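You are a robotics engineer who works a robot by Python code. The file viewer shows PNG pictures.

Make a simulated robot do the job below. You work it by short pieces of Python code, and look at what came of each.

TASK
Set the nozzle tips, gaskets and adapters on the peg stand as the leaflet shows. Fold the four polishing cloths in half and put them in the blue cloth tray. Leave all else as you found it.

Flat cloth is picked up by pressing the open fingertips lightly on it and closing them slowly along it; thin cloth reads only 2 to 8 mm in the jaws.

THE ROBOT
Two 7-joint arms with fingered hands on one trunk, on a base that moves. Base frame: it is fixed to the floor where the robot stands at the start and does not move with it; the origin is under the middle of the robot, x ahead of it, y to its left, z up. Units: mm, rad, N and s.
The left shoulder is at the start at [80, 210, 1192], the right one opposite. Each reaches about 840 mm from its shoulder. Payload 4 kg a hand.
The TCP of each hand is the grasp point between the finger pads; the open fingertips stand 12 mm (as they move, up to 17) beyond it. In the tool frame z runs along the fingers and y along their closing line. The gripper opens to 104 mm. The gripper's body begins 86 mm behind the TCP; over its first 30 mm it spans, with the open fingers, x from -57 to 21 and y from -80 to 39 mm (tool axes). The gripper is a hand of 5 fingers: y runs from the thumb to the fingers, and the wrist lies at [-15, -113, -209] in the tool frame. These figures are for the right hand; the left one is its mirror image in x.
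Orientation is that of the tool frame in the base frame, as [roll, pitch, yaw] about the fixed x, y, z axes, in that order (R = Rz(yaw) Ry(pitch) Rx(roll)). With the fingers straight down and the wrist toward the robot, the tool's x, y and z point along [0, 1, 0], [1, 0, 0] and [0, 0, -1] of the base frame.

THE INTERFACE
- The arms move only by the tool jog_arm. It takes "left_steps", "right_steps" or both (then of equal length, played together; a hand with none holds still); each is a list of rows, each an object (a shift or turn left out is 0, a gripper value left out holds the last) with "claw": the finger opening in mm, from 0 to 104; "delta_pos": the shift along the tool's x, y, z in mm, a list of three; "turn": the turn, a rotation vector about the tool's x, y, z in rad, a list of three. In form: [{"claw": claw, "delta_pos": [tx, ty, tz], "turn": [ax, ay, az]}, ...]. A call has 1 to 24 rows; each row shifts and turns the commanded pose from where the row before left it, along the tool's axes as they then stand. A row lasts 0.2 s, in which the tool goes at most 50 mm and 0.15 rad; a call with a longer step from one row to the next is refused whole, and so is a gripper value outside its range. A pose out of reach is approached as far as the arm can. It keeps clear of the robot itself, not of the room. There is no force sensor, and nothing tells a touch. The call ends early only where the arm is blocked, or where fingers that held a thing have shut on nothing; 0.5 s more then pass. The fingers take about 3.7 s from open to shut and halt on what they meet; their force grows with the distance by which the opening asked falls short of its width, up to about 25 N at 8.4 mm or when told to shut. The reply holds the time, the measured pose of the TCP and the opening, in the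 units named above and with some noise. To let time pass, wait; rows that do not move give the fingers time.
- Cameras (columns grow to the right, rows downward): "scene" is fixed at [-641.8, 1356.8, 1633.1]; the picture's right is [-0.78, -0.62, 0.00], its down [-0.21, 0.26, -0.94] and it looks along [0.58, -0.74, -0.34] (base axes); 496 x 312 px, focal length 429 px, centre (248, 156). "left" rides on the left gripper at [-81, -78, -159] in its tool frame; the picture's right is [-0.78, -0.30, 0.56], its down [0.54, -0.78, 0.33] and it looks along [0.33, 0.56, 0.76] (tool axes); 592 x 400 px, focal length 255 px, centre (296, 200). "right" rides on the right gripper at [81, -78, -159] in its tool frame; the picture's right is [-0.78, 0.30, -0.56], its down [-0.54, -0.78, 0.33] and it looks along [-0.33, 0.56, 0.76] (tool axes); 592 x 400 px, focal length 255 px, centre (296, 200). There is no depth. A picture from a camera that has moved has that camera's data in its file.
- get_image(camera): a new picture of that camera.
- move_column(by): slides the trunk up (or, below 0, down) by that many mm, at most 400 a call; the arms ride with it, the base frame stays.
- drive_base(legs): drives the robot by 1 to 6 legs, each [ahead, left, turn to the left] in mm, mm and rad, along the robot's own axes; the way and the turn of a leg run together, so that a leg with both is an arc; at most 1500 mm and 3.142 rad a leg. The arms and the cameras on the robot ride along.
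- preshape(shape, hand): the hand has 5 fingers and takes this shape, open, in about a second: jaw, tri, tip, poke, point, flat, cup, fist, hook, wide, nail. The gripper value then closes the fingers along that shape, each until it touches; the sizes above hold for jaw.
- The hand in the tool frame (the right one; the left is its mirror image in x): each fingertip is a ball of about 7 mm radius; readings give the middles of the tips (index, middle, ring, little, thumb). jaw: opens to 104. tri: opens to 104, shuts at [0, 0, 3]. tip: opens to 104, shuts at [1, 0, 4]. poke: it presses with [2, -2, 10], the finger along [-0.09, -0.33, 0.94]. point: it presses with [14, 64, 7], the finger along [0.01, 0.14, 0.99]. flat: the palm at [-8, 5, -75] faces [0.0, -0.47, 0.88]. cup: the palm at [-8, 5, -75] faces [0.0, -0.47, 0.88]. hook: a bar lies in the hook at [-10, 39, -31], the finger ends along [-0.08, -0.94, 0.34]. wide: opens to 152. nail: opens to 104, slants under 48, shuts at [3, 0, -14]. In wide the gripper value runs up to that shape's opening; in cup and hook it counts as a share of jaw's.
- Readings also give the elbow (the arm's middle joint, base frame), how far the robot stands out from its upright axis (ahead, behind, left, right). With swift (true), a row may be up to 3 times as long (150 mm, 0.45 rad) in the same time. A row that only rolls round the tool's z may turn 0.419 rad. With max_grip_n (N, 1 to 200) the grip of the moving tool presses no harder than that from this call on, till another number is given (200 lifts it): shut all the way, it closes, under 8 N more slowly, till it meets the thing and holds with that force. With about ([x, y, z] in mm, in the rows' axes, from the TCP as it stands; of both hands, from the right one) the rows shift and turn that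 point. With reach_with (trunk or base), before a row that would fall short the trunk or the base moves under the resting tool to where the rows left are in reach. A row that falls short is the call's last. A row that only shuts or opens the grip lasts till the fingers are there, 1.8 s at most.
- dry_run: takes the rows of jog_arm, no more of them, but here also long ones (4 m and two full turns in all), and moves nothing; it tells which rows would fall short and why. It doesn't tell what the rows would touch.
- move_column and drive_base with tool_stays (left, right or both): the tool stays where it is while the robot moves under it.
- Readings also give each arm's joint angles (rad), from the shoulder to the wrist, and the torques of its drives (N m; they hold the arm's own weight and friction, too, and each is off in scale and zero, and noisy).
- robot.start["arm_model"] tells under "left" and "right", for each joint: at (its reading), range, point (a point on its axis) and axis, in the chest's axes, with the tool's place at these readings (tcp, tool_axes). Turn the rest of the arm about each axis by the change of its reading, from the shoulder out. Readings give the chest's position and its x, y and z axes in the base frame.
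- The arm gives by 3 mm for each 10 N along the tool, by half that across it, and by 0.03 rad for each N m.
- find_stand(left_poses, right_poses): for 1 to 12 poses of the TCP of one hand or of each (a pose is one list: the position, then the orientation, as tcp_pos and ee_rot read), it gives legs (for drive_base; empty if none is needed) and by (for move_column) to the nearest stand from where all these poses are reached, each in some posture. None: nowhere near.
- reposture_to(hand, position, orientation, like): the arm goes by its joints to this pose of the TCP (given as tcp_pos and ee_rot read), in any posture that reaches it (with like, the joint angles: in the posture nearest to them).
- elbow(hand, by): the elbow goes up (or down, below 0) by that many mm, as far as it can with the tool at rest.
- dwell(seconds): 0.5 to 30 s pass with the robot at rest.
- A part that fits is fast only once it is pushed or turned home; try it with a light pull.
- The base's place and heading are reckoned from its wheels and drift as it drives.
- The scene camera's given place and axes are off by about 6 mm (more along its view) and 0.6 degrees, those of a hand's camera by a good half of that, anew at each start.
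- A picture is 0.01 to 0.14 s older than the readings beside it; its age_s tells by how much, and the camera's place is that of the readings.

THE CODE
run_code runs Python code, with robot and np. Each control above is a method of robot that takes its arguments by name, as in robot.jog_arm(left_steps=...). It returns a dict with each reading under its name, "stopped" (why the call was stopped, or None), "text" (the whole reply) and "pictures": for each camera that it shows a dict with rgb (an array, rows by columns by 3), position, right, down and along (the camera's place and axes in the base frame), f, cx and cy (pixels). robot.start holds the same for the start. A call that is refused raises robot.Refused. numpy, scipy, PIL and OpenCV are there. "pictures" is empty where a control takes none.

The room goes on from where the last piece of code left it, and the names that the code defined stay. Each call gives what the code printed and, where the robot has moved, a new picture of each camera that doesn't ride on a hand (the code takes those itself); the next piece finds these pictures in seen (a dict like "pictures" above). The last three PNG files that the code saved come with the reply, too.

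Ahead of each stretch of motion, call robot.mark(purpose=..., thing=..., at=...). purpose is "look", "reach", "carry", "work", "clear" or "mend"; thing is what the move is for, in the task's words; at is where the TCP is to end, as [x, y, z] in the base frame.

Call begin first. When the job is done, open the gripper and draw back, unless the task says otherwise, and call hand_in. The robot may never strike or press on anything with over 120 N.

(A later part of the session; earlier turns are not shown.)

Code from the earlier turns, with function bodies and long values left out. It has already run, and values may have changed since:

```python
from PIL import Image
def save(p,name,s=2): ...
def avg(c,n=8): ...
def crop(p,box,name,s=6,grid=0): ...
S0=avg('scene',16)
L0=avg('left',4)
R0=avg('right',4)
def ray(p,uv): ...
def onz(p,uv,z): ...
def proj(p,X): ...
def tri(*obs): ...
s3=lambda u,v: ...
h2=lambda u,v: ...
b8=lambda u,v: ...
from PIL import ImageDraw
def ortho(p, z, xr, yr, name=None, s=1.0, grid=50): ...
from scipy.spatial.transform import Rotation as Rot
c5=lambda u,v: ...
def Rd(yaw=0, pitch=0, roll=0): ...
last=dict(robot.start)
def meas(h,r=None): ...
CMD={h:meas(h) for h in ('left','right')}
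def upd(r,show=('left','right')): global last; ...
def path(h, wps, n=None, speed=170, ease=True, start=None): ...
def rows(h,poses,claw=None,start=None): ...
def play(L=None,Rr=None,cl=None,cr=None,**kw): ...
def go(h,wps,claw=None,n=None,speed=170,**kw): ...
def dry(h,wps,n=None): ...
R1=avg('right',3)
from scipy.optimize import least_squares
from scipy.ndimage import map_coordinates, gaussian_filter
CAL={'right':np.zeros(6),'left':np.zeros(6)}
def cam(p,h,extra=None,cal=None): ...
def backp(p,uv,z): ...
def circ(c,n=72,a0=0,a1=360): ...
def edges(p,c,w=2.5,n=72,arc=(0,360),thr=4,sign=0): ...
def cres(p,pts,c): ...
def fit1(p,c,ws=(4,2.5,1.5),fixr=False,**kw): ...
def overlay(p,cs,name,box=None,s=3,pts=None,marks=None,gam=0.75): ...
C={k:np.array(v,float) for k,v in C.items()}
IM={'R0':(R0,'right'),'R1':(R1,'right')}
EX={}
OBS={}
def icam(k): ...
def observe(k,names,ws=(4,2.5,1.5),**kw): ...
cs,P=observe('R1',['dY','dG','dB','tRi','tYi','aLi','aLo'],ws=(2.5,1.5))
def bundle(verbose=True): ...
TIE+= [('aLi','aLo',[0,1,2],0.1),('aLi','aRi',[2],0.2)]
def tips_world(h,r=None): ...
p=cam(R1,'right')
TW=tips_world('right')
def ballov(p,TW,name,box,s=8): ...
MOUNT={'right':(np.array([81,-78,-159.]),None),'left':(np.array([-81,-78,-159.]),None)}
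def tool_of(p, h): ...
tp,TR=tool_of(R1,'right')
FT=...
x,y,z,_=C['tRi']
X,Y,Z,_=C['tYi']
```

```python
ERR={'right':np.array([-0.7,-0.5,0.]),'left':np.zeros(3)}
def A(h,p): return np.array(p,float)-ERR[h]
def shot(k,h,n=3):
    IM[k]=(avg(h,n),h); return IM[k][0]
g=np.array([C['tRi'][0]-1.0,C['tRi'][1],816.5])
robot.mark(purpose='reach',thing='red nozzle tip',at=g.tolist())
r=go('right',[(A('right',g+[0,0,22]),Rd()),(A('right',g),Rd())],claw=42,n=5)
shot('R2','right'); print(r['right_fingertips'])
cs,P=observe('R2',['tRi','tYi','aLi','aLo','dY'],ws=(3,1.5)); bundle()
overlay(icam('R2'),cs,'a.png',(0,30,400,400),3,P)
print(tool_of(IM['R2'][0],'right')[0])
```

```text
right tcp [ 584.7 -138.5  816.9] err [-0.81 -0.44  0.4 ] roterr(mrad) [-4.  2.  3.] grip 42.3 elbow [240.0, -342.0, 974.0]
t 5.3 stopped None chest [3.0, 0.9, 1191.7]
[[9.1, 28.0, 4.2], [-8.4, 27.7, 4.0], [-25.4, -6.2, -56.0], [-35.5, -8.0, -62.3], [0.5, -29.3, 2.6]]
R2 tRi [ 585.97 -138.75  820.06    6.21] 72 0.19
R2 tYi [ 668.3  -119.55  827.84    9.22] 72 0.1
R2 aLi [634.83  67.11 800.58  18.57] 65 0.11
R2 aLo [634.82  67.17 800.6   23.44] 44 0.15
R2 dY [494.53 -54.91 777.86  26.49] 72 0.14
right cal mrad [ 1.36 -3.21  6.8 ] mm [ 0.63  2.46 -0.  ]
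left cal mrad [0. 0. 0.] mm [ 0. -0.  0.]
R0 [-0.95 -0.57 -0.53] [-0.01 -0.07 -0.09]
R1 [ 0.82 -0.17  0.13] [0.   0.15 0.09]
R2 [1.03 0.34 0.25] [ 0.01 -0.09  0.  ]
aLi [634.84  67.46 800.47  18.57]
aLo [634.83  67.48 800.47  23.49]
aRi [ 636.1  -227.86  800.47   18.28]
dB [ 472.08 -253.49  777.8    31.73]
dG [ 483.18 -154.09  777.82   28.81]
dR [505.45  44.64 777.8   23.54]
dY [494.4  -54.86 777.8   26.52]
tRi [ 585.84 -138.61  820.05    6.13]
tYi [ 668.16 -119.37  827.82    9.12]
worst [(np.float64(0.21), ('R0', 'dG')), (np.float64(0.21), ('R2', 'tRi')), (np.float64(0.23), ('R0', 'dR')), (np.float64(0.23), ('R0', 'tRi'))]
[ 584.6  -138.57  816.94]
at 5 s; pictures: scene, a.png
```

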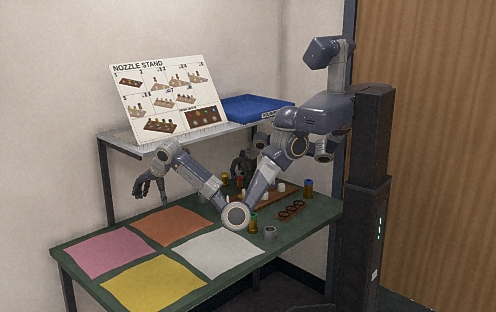

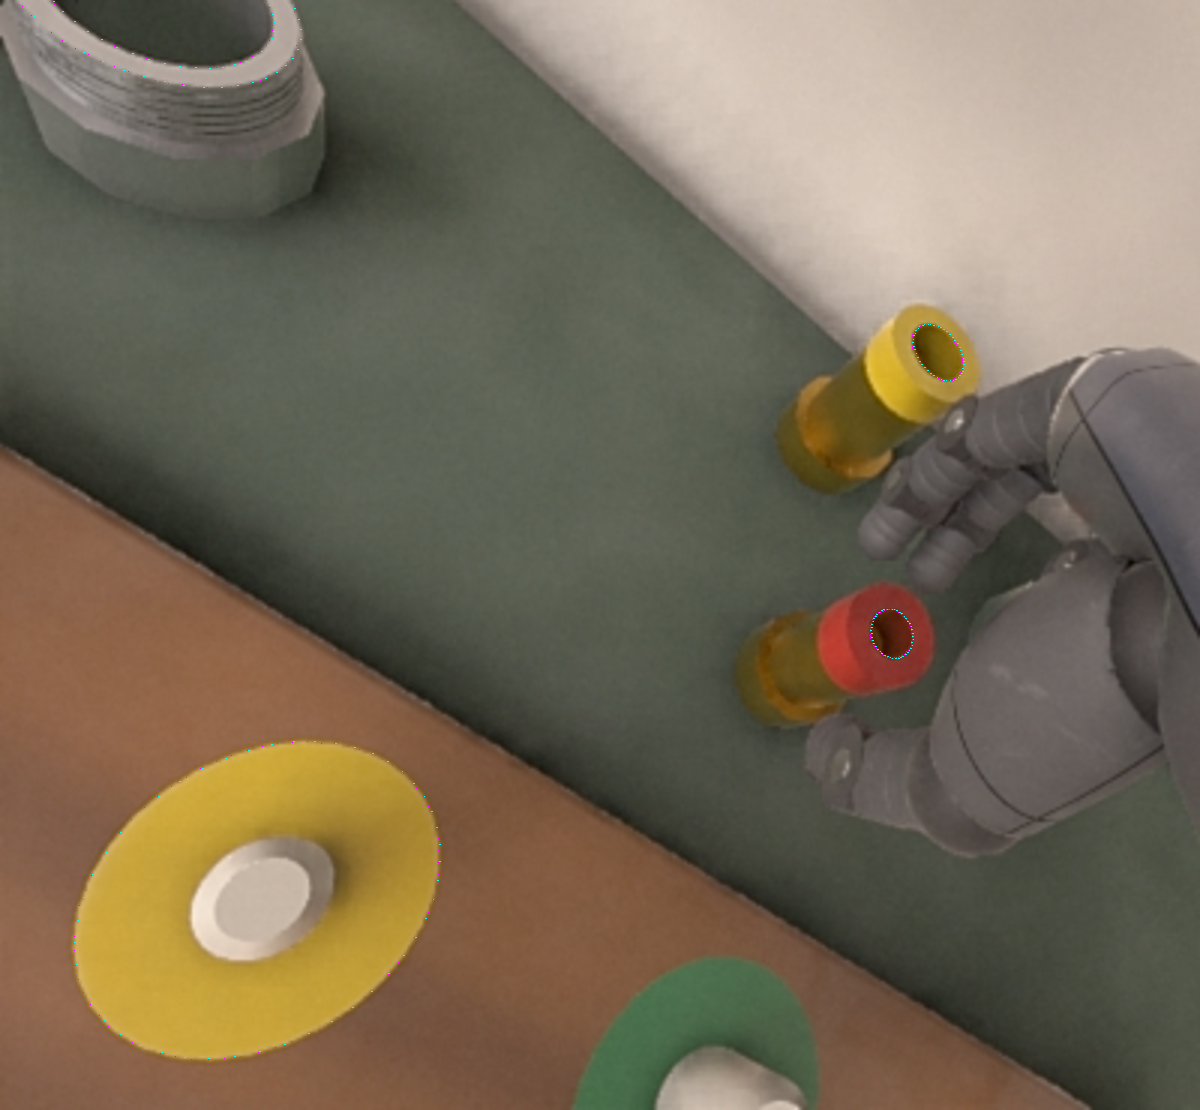

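```python
def grip(h,claw,n=None,rowsn=1):
    kw={} if n is None else {'max_grip_n':n}
    r=robot.jog_arm(**{h+'_steps':[{'claw':float(claw)}]*rowsn},**kw); upd(r,[h]); print(r[h+'_fingertips']); return r
r=grip('right',0,12)
p=shot('R3','right'); q=icam('R3')
for n in ['tRi','tYi','dY']: print(n,fit1(q,C[n],(3,1.5))[0]-C[n])
overlay(q,[C['tRi']],'a.png',(220,170,350,330),7)
```

```text
right tcp [ 584.4 -138.6  816.9] err [-1.11 -0.54  0.4 ] roterr(mrad) [-4.  2.  3.] grip 21.2 elbow [240.0, -342.0, 974.0]
t 7.2 stopped None chest [2.8, 0.9, 1191.7]
[[9.4, 16.9, 3.6], [-9.4, 16.3, 4.2], [-25.3, -6.9, -59.1], [-36.3, -7.3, -66.7], [0.7, -18.4, 3.2]]
tRi [-0.2  -0.23  0.    0.08]
tYi [ 0.15 -0.16  0.    0.09]
dY [ 0.06 -0.07  0.   -0.01]
at 7 s; pictures: scene, a.png
```

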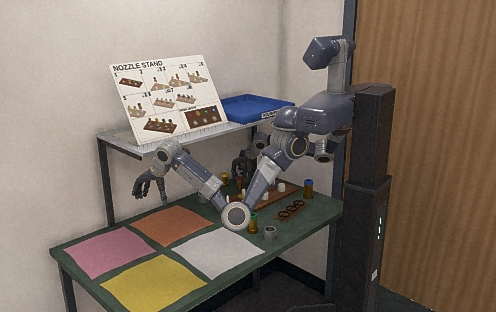

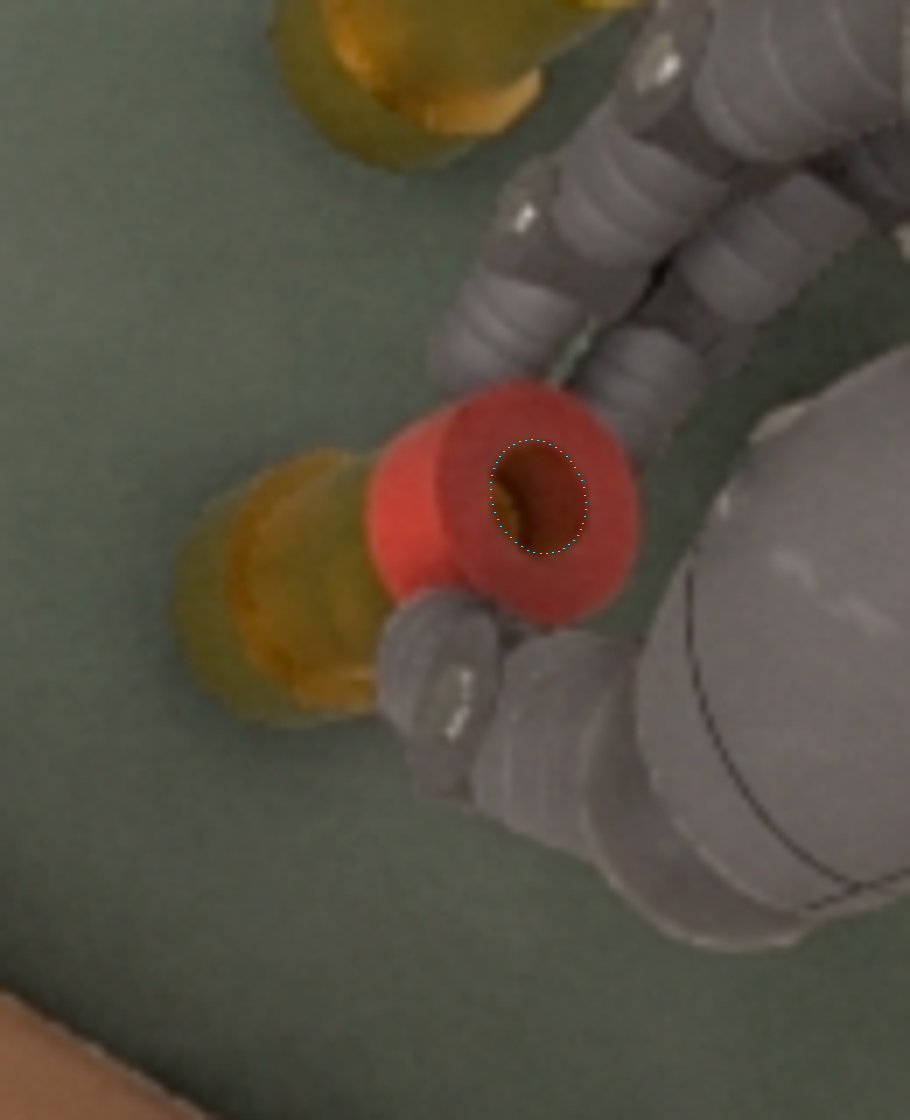

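```python
robot.mark(purpose='carry',thing='red nozzle tip',at=[504.4,44.9,832])
ERR['right']=np.array([-0.9,-0.5,0.3])
r=go('right',[((585,-136,845),Rd()),((560,-75,878),Rd()),((515,25,881),Rd()),(A('right',(504.4,44.9,874)),Rd())],speed=150)
p=shot('R4','right'); q=icam('R4')
tp,TR=tool_of(p,'right'); tp3,TR3=tool_of(IM['R3'][0],'right')
held=np.r_[tp+TR@(TR3.T@(np.array([585.64,-138.84,820.05])-tp3)),6.2]
print('pred',held,'fit',fit1(q,held,(3,1.5))[0])
overlay(q,[held,C['dR'],C['dY'],C['aLi']],'a.png',None,2)
overlay(q,[held,C['dR'],[held[0],held[1],held[2]-57,16.5]],'b.png',(190,190,340,330),7)
```

```text
right tcp [503.8  44.6 873.9] err [-1.5 -0.8  0.2] roterr(mrad) [-5. -0.  3.] grip 19.4 elbow [306.0, -247.0, 997.0]
t 9.5 stopped None chest [3.1, 1.6, 1192.3]
pred [505.08  44.32 876.98   6.2 ] fit [505.3   44.6  876.98   6.09]
at 10 s; pictures: scene, a.png, b.png
```

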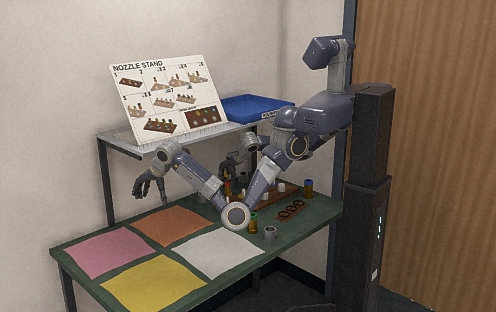

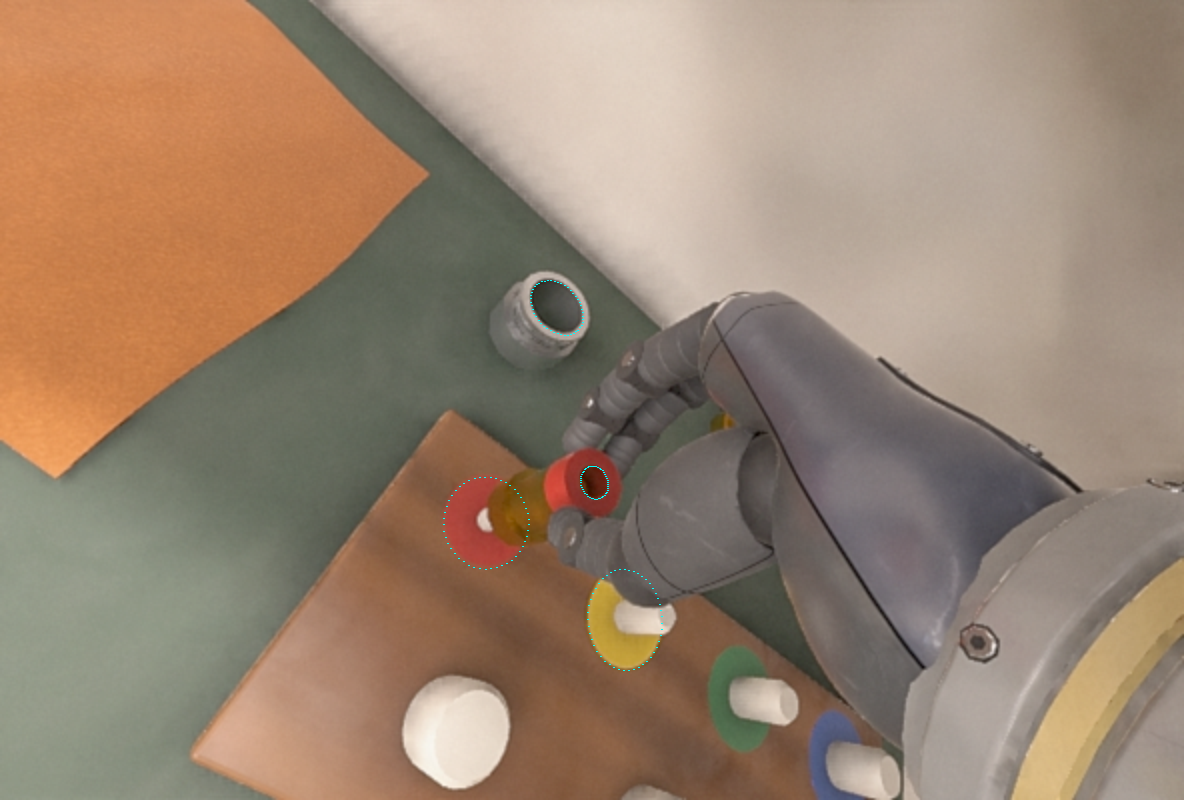

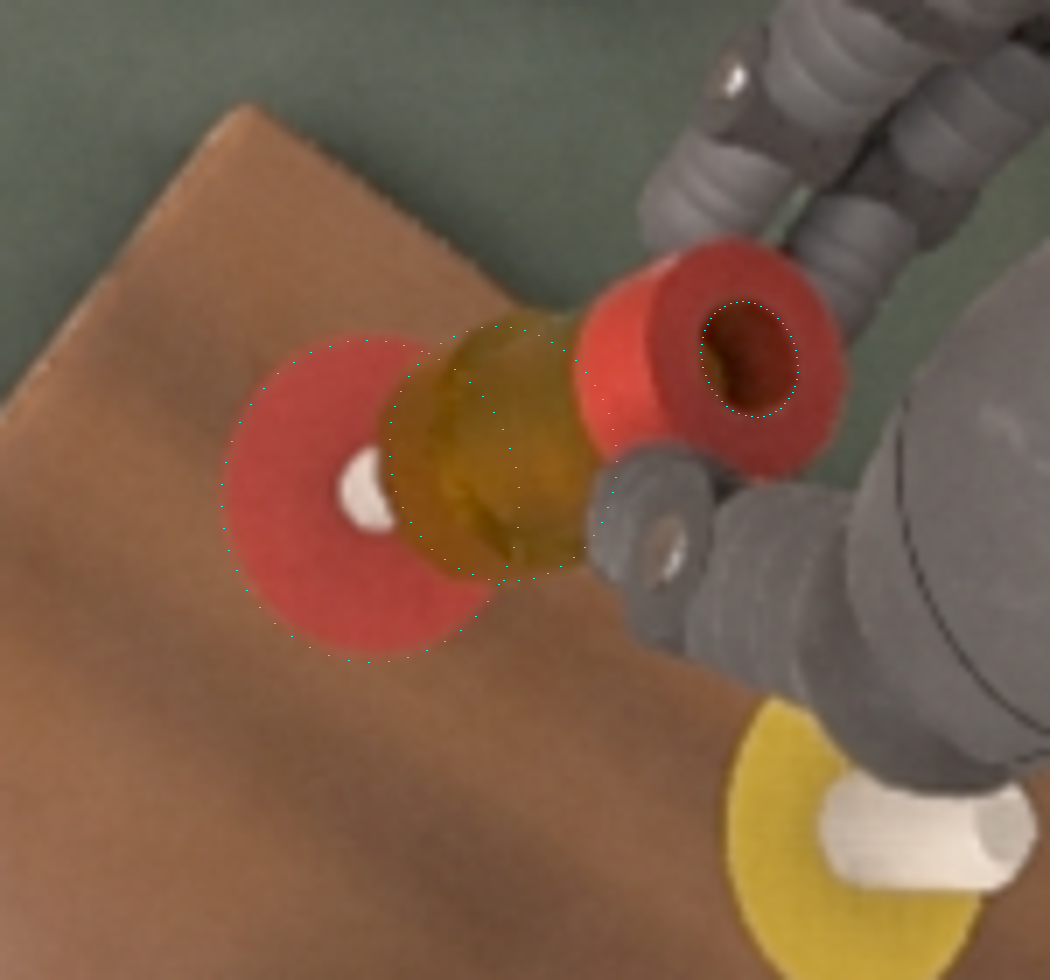

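```python
cs,P=observe('R4',['dR','dY','dG','aLi','aLo'],ws=(2.5,1.5)); bundle()
q=icam('R4'); q3=icam('R3')
def heldfit(k,c,arc=(0,360),ws=(2.5,1.5),fixr=True,**kw):
    return fit1(icam(k),c,ws,fixr=fixr,arc=arc,**kw)
t4=heldfit('R4',held)[0]; print('top',t4)
b3,P3,e3=heldfit('R3',[585.6,-138.8,763,17.3],arc=(40,200)); b4,P4,e4=heldfit('R4',[t4[0],t4[1],t4[2]-57,17.3],arc=(40,200))
print(b3,e3,b4,e4,C['dR'])
overlay(q3,[b3],'a.png',(230,200,330,300),8,P3); overlay(q,[b4],'b.png',(230,200,330,300),8,P4)
```

```text
R4 dR [506.41  44.81 777.8   23.56] 55 0.16
R4 dY [495.05 -54.58 777.8   26.46] 44 0.21
R4 dG [ 484.13 -154.23  777.82   28.95] 65 0.21
R4 aLi [636.07  68.2  800.47  18.44] 72 0.1
R4 aLo [636.08  68.28 800.47  23.68] 69 0.18
right cal mrad [ 0.83 -3.12  8.15] mm [ 0.62  2.34 -0.02]
left cal mrad [-0.  0. -0.] mm [0. 0. 0.]
R0 [-1.1  -0.82 -0.46] [-0.17  0.03 -0.08]
R1 [ 1.08 -0.48  0.04] [0.16 0.12 0.22]
R2 [ 0.78  0.11 -0.06] [0.2  0.   0.05]
R4 [0.19 0.81 0.17] [-0.18 -0.16 -0.19]
aLi [635.9   67.97 799.94  18.63]
aLo [635.89  68.01 799.94  23.61]
aRi [ 636.68 -228.09  799.94   18.32]
dB [ 472.11 -253.43  777.58   31.74]
dG [ 483.36 -153.96  777.62   28.86]
dR [505.98  44.87 777.63  23.55]
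dY [494.71 -54.61 777.58  26.56]
tRi [ 586.14 -138.64  819.95    6.13]
tYi [ 668.57 -119.5   827.77    9.13]
worst [(np.float64(0.22), ('R0', 'dG')), (np.float64(0.22), ('R4', 'dY')), (np.float64(0.23), ('R0', 'tRi')), (np.float64(0.24), ('R0', 'dR'))]
top [504.83  44.66 876.98   6.2 ]
[ 584.84 -139.19  763.     17.3 ] 0.3614273103356978 [503.87  44.98 819.98  17.3 ] 0.2822125368544927 [505.98  44.87 777.63  23.55]
at 10 s; pictures: a.png, b.png
```

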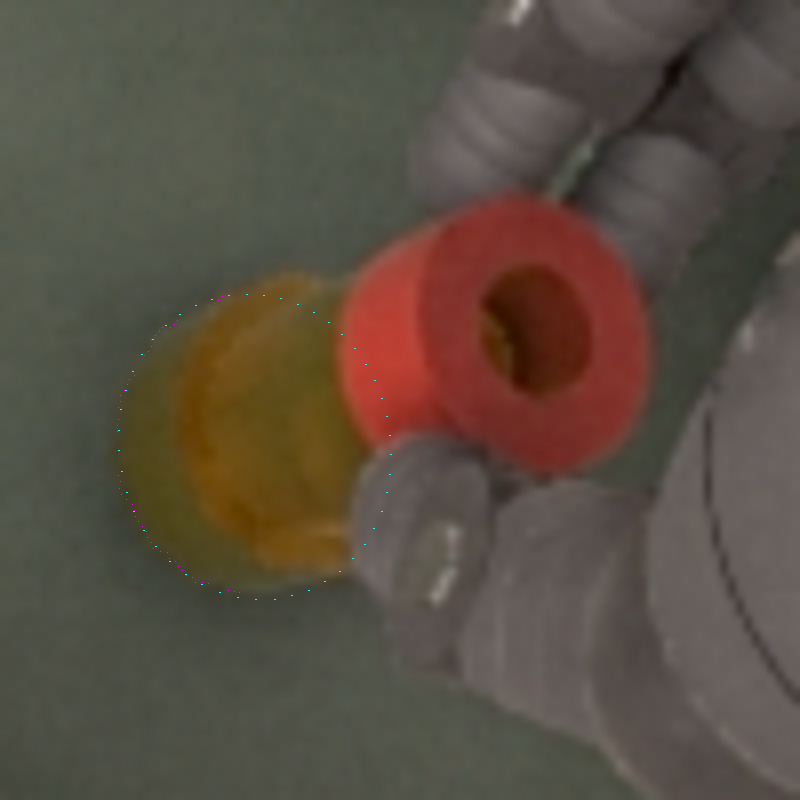

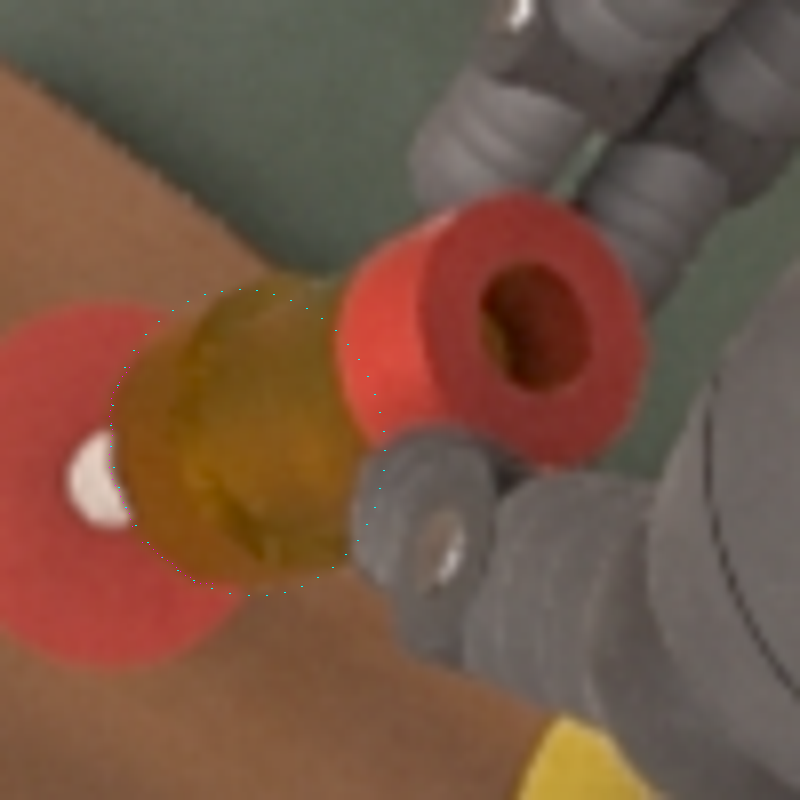

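```python
def rel(h,d): return CMD[h][0]+np.array(d,float)
r=go('right',[(rel('right',(1.2,-0.3,-5)),None),(rel('right',(1.2,-0.3,-22)),None)],n=5)
p=shot('R5','right'); q=icam('R5')
def carried(c,k0,k1):
    h=IM[k0][1]; a,Ra=tool_of(IM[k0][0],h); b,Rb=tool_of(IM[k1][0],h); return np.r_[b+Rb@(Ra.T@(np.array(c[:3])-a)),c[3]]
pr=carried(t4,'R4','R5'); print(pr,heldfit('R5',pr)[0]); pb=carried(b4,'R4','R5'); print(pb,heldfit('R5',pb,arc=(40,200))[0]); print(fit1(q,C['dR'])[0])
overlay(q,[pr,pb,C['dR']],'a.png',(210,200,330,300),8)
```

```text
right tcp [505.3  44.8 852.3] err [-1.2 -0.3  0.6] roterr(mrad) [-3. -0.  3.] grip 19.4 elbow [298.0, -248.0, 989.0]
t 11.6 stopped None chest [3.1, 1.6, 1192.3]
[506.33  44.87 855.37   6.2 ] [506.66  44.55 855.37   6.2 ]
[505.36  45.25 798.36  17.3 ] [505.68  44.91 798.36  17.3 ]
[506.51  44.65 777.63  23.66]
at 12 s; pictures: scene, a.png
```

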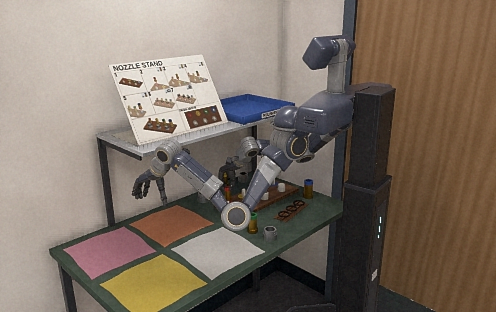

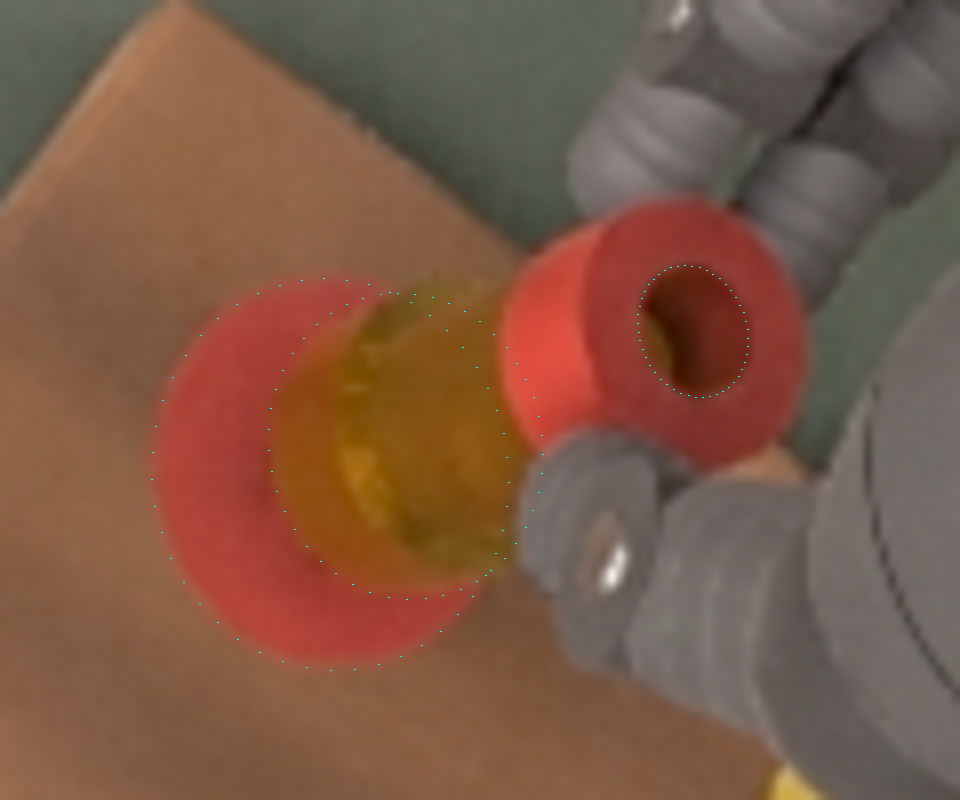

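```python
r=go('right',[(rel('right',(0,0,-23)),None)],n=5)
p=shot('R6','right'); q=icam('R6')
pr=carried(t4,'R4','R6'); print(pr,heldfit('R6',pr)[0]); pb=carried(b4,'R4','R6'); print(pb,heldfit('R6',pb,arc=(40,200))[0]); print(fit1(q,C['dR'])[0])
def zfit(k,c,xy):
    # height at which the seen circle's middle lies over xy
    c2=heldfit(k,c,ws=(4,2.5,1.5))[0]; o=icam(k)['position']; d=c2[:3]-o; t=((np.array(xy)-o[:2])@d[:2])/(d[:2]@d[:2]); return o+t*d
print('top over peg',zfit('R6',pr,[506.4,44.7]))
overlay(q,[pr,pb,C['dR']],'a.png',(210,200,330,300),8)
```

```text
right tcp [505.6  45.5 833.8] err [-0.9  0.4  5.1] roterr(mrad) [ 0. -6.  5.] grip 19.7 elbow [291.0, -249.0, 982.0]
t 13.1 stopped None chest [1.8, 1.6, 1192.5]
[506.51  45.5  836.83   6.2 ] [506.5   44.16 836.83   6.2 ]
[505.83  46.05 779.83  17.3 ] [506.27  43.81 779.83  17.3 ]
[506.47  44.6  777.63  23.65]
top over peg [506.18  44.47 837.45]
at 13 s; pictures: scene, a.png
```

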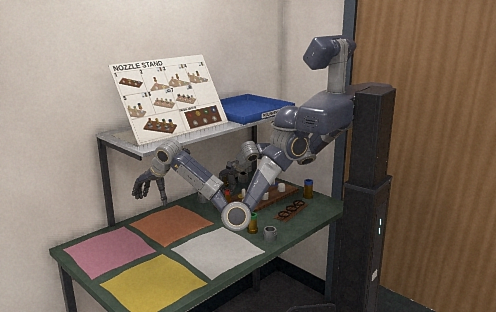

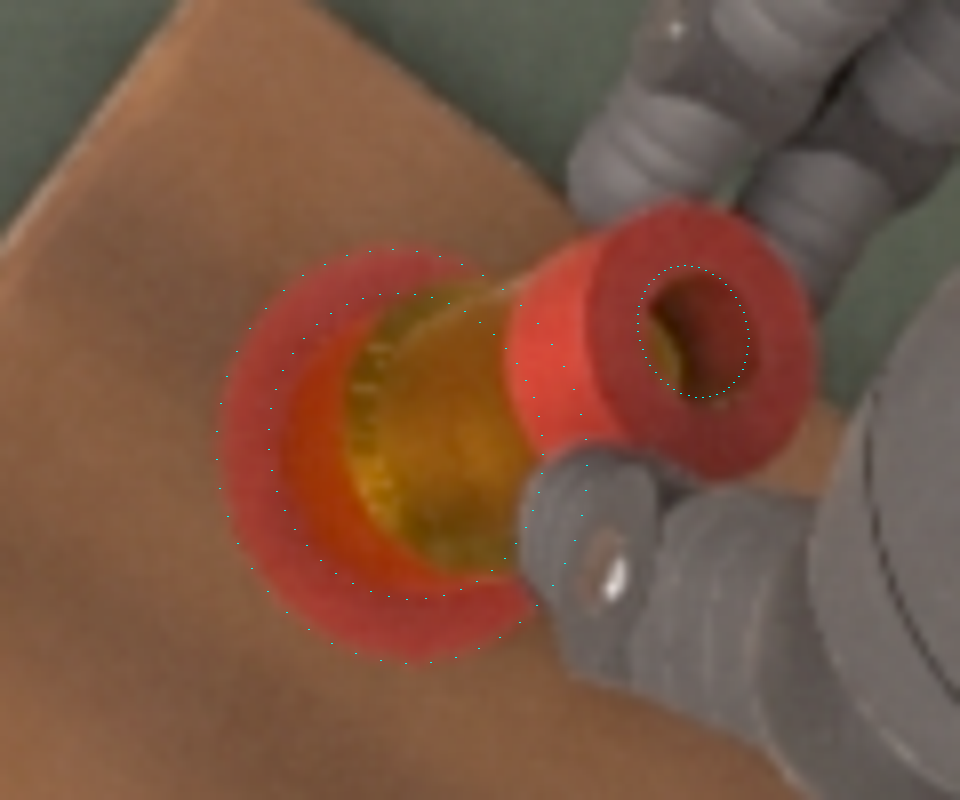

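```python
def line_edges(p,A_,B_,w=5,n=40,thr=5):
    X=A_+np.linspace(0,1,n)[:,None]*(B_-A_); uv=proj(p,X); t=uv[-1]-uv[0]; t/=np.linalg.norm(t); N=np.array([t[1],-t[0]])
    im=p['rgb'].astype(np.float32); s=np.arange(-w-1,w+1.01,0.1); pts=[]
    for u in uv:
        Q=u+s[:,None]*N
        if Q.min()<1 or Q[:,0].max()>im.shape[1]-2 or Q[:,1].max()>im.shape[0]-2: continue
        v=np.stack([map_coordinates(im[...,j],[Q[:,1],Q[:,0]],order=1) for j in range(3)],1)
        m=np.linalg.norm(np.gradient(gaussian_filter(v,(5,0),mode='nearest'),axis=0)*10,axis=1)[10:-10]; i=np.argmax(m)
        if m[i]>thr and 0<i<len(m)-1: pts.append(Q[10+i])
    return np.array(pts)
for z in (757,760,763,766):
    out=[]
    for k in ['R0','R1','R2','R4','R6']:
        q=icam(k); a=np.array([729,60,761.]); b=np.array([718,-60,761.])
        if k in('R4','R6'): a=np.array([740,170,761.]); b=np.array([727,40,761.])
        P=line_edges(q,a,b,w=8); X=backp(q,P,z); out.append(np.median(X[:,0]-0.1*X[:,1]).round(1))
    print(z,out)
overlay(icam('R6'),[],'a.png',(60,190,330,400),5)
overlay(icam('R2'),[],'b.png',(0,0,200,220),5)
```

```text
757 [np.float64(728.4), np.float64(728.4), np.float64(728.6), np.float64(730.2), np.float64(731.5)]
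760 [np.float64(725.3), np.float64(725.8), np.float64(725.6), np.float64(726.7), np.float64(727.4)]
763 [np.float64(722.1), np.float64(723.2), np.float64(722.6), np.float64(723.2), np.float64(723.3)]
766 [np.float64(719.0), np.float64(720.7), np.float64(719.6), np.float64(719.7), np.float64(719.2)]
at 13 s; pictures: a.png, b.png
```

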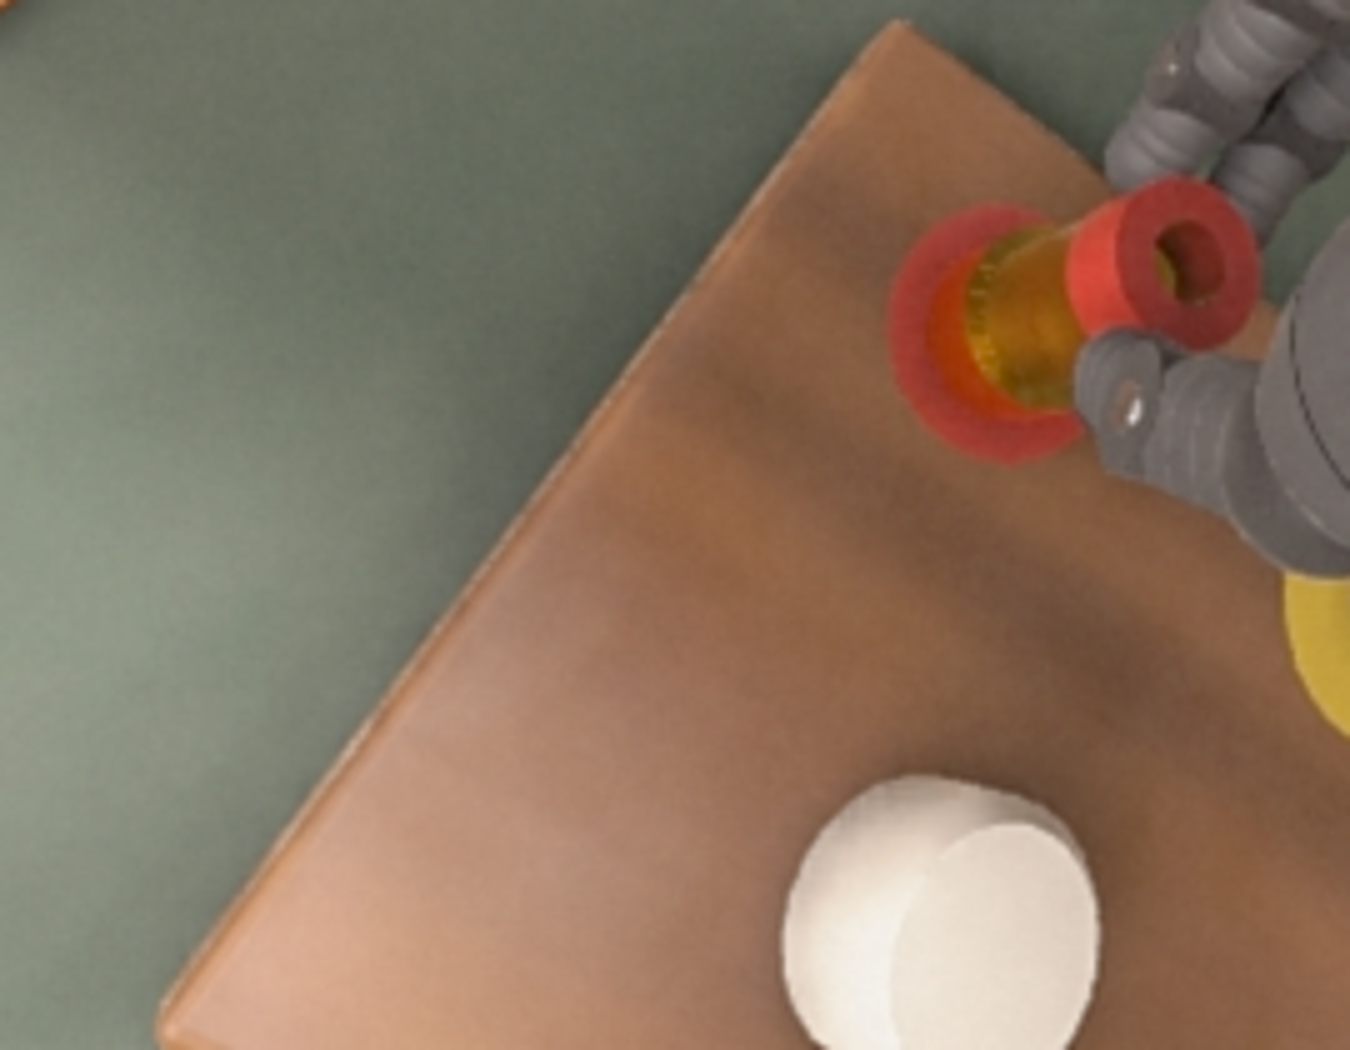

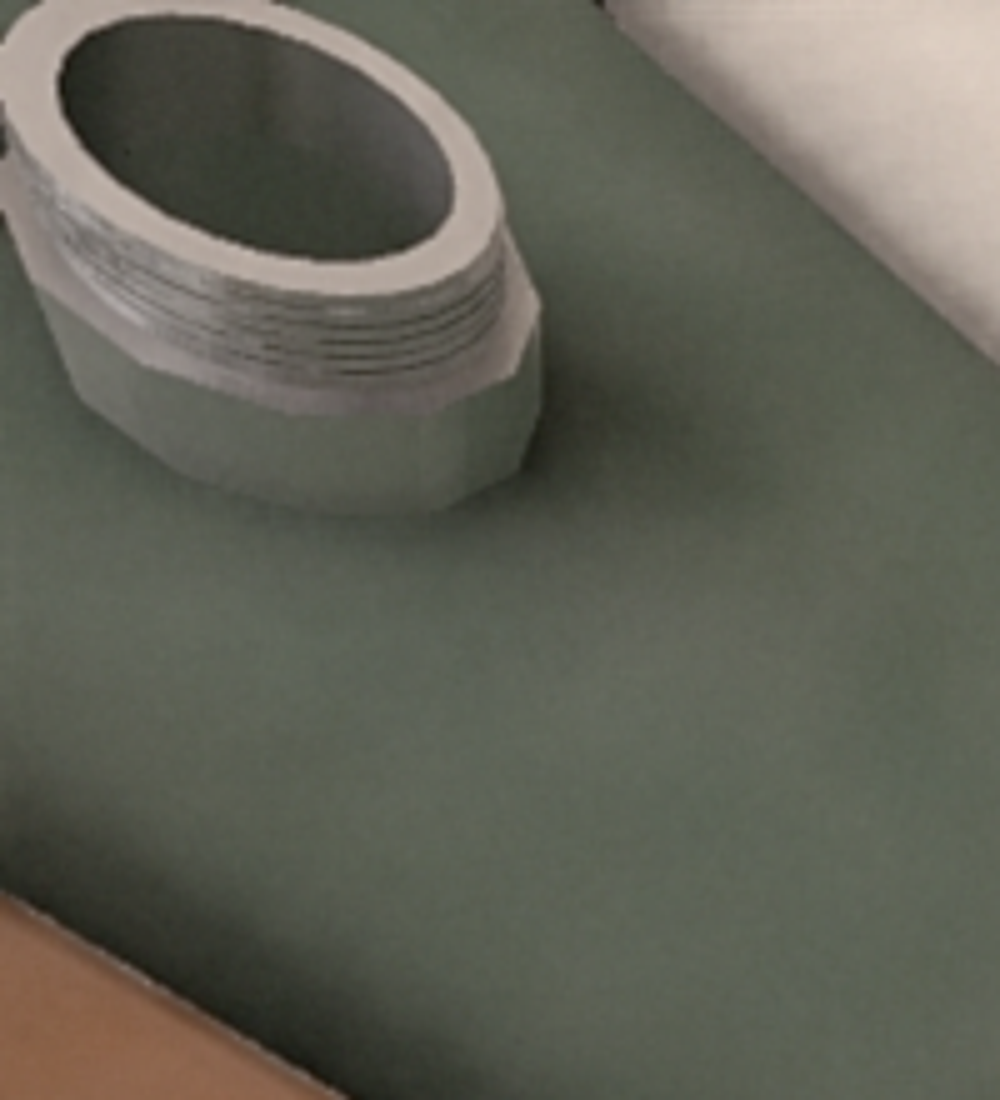

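```python
ZT=760.
S=avg('scene',8)
im=Image.fromarray((255*(S['rgb']/255.)**0.45).astype(np.uint8)); S_=dict(S); S_['rgb']=np.array(im)
crop(S_,(180,230,496,312),'a.png',4,10)
ortho(S_,0,(-400,1200),(-1200,400),'b.png',0.7,100)
crop(S_,(20,220,120,312),'c.png',8,10)
```

```text
at 13 s; pictures: a.png, b.png, c.png
```

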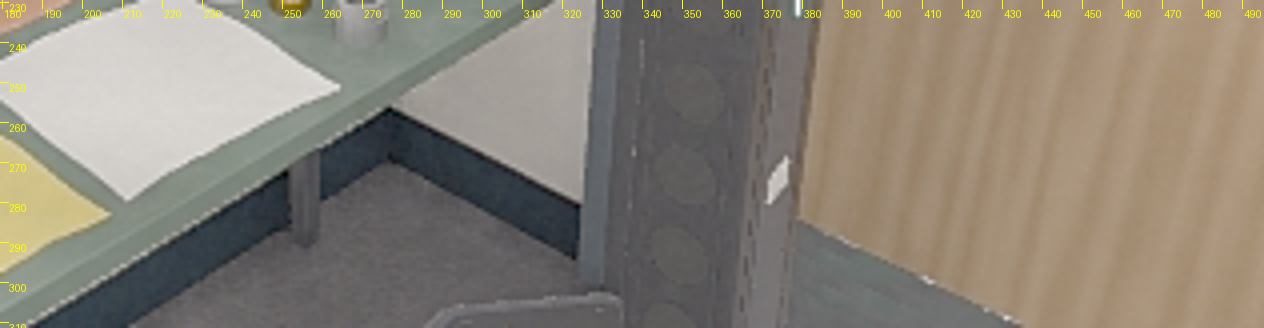

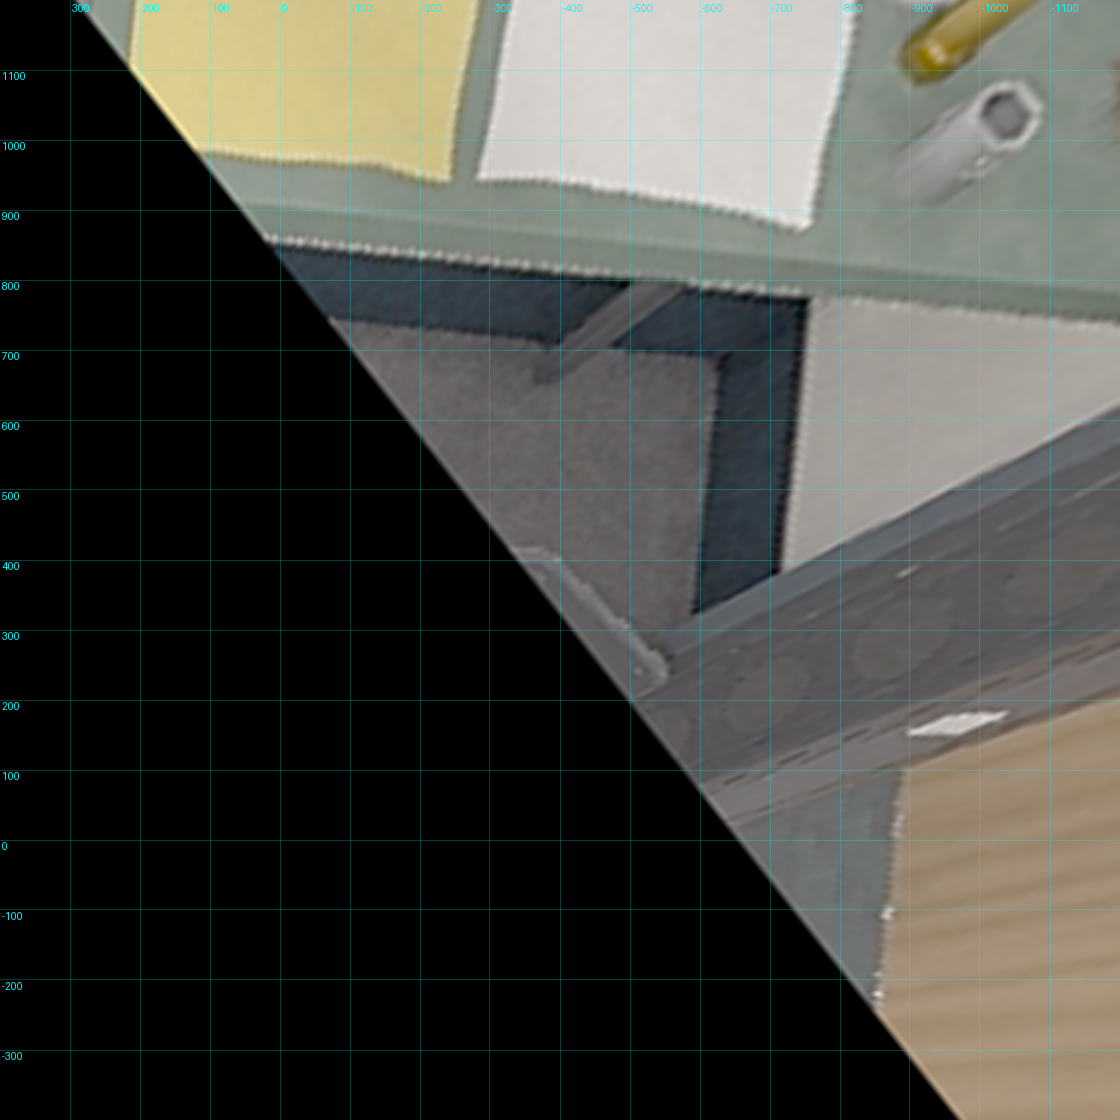

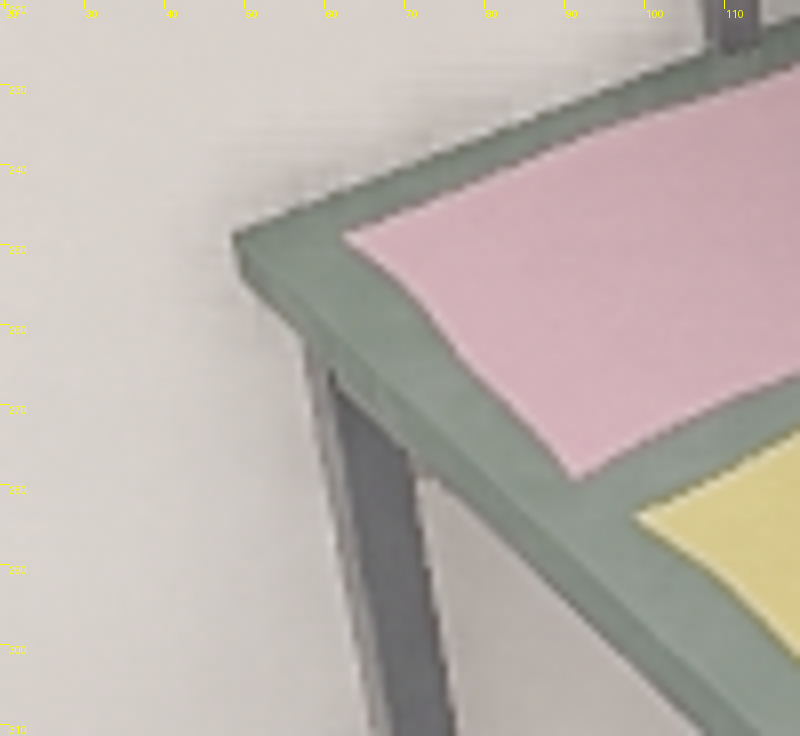

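```python
def on_toolx(k,uv,x):
    q=icam(k); tp,TR=tool_of(IM[k][0],IM[k][1]); o,d=ray(q,np.array(uv,float)); o=TR.T@(o-tp); d=TR.T@d
    return o+d*(x-o[0])/d[0]
for nm,uv in [('DIP',(298.5,189)),('PIP',(318.5,169.5)),('PIPout',(320,161.5)),('prox out',(345,151)),('MCP',(375,146))]:
    print(nm,[on_toolx('R2',uv,x).round(0) for x in (12,17,22)])
crop(dict(S0,rgb=(255*(S0['rgb']/255.)**0.6).astype(np.uint8)),(40,190,290,312),'a.png',6,10)
overlay(icam('R2'),[],'b.png',(270,130,420,260),8)
```

```text
DIP [array([12., 45.,  0.]), array([ 17.,  36., -12.]), array([ 22.,  27., -23.])]
PIP [array([ 12.,  54., -23.]), array([ 17.,  44., -33.]), array([ 22.,  34., -43.])]
PIPout [array([ 12.,  65., -21.]), array([ 17.,  54., -31.]), array([ 22.,  43., -42.])]
prox out [array([ 12.,  54., -53.]), array([ 17.,  45., -61.]), array([ 22.,  35., -69.])]
MCP [array([ 12.,  38., -82.]), array([ 17.,  29., -88.]), array([ 22.,  20., -93.])]
at 13 s; pictures: a.png, b.png
```

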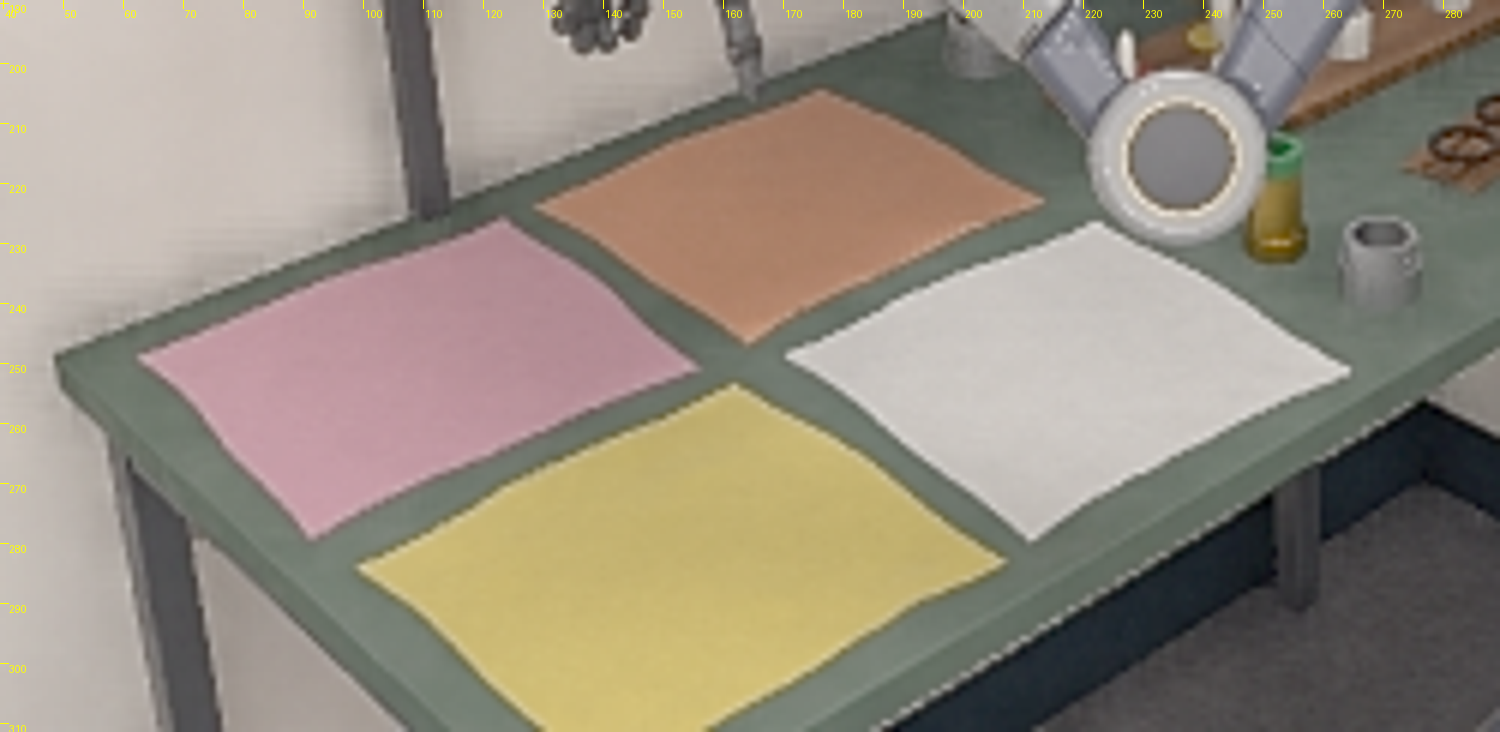

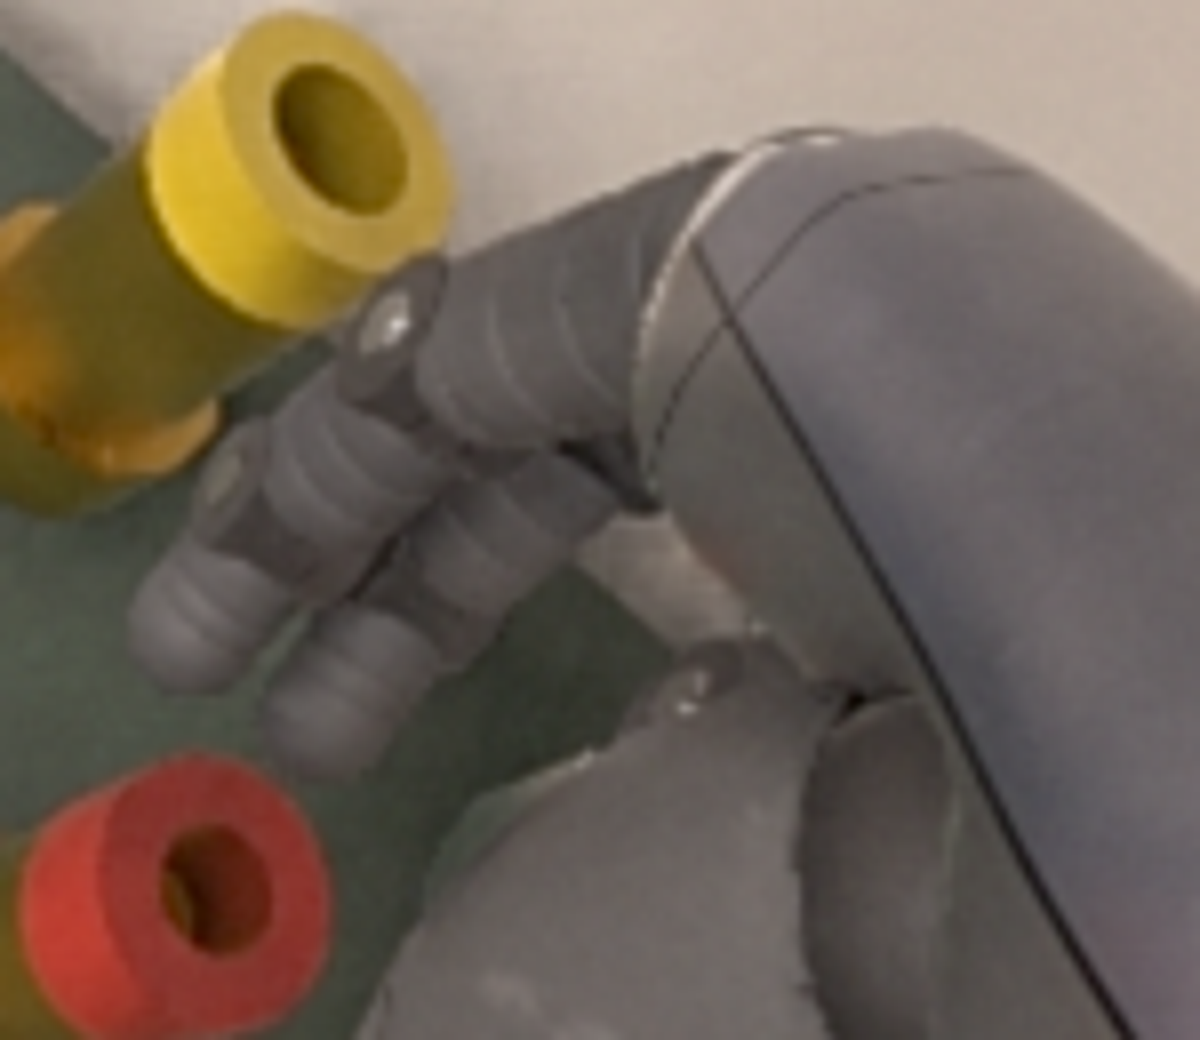

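```python
s6=lambda u,v:np.array([40+u/6-.5,190+v/6-.5])
q4=icam('R4'); l0=cam(L0,'left')
corr=[(backp(q4,h2(430,174),761)[0],s6(821,87),1),(backp(q4,h2(56,479),761)[0],s6(1047,201),1),
 (C['tYi'][:3],b8(356,149),1),(np.array([586.1,-138.6,820]),b8(478,175),1),(C['aRi'][:3],b8(507,146),1),
 (np.r_[C['dY'][:2],810],b8(510,270),1),(np.r_[C['dR'][:2],810],b8(381,322),1)]
for a,b in [((688,277),(532,206)),((804,548),(749,347)),((665,292),(505,216)),((750,568),(702,370)),((486,645),(312,543)),((776,614),(736,381)),((494,701),(355,567)),((834,590),(783,355))]:
    corr.append((backp(l0,h2(*a),761)[0],s6(*b),0.4))
def scam(x,p=S0):
    B=np.stack([p['right'],p['down'],p['along']],1); U,_,Vt=np.linalg.svd(B); B=U@Vt@Rot.from_rotvec(x[:3]).as_matrix()
    return dict(p,position=p['position']+x[3:],right=B[:,0],down=B[:,1],along=B[:,2],cx=247.5,cy=155.5)
f=lambda x:np.concatenate([(proj(scam(x),X)-u)*w/0.3 for X,u,w in corr]+[x[:3]/0.01,x[3:]/7])
s=least_squares(f,np.zeros(6),x_scale=[.01]*3+[7]*3); SX=s.x; print(SX[:3]*1000,SX[3:]); print([np.round(proj(scam(SX),X)-u,1).tolist() for X,u,w in corr])
sc=scam(SX)
P=line_edges(sc,np.array([725,-70,0.]),np.array([700,-320,0.]),w=4,thr=1); X=backp(sc,P,0); print('wall foot',np.polyfit(X[:,1],X[:,0],1),np.median(X[:,0]-0.1*X[:,1]))
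P=line_edges(sc,np.array([797,720,760.]),np.array([780,540,760.]),w=4,thr=1); X=backp(sc,P,760); print('table edge',np.median(X[:,0]-0.1*X[:,1]))
print('corner',backp(sc,s6(1425,478),0),backp(sc,s6(55,355),760))
sc2=dict(sc,rgb=(255*(S0['rgb']/255.)**0.6).astype(np.uint8))
ortho(sc2,760,(50,850),(-450,850),'a.png',1.1)
```

```text
[-2.86  1.26  6.29] [-0.49 -1.15 -8.01]
[[0.0, -0.0], [-0.4, -0.3], [-0.1, -0.7], [0.1, 0.2], [-0.2, -0.2], [-0.1, 0.5], [0.2, 0.6], [1.1, -0.0], [0.5, -0.7], [0.4, 0.5], [-0.2, -0.4], [-0.5, -0.6], [0.4, 0.5], [-0.3, 0.8], [0.9, 0.2]]
wall foot [  0.11 732.52] 730.4354512620041
table edge 729.627734431136
corner [[ 665.35 -605.09    0.  ]] [[801.96 724.74 760.  ]]
at 13 s; pictures: a.png
```

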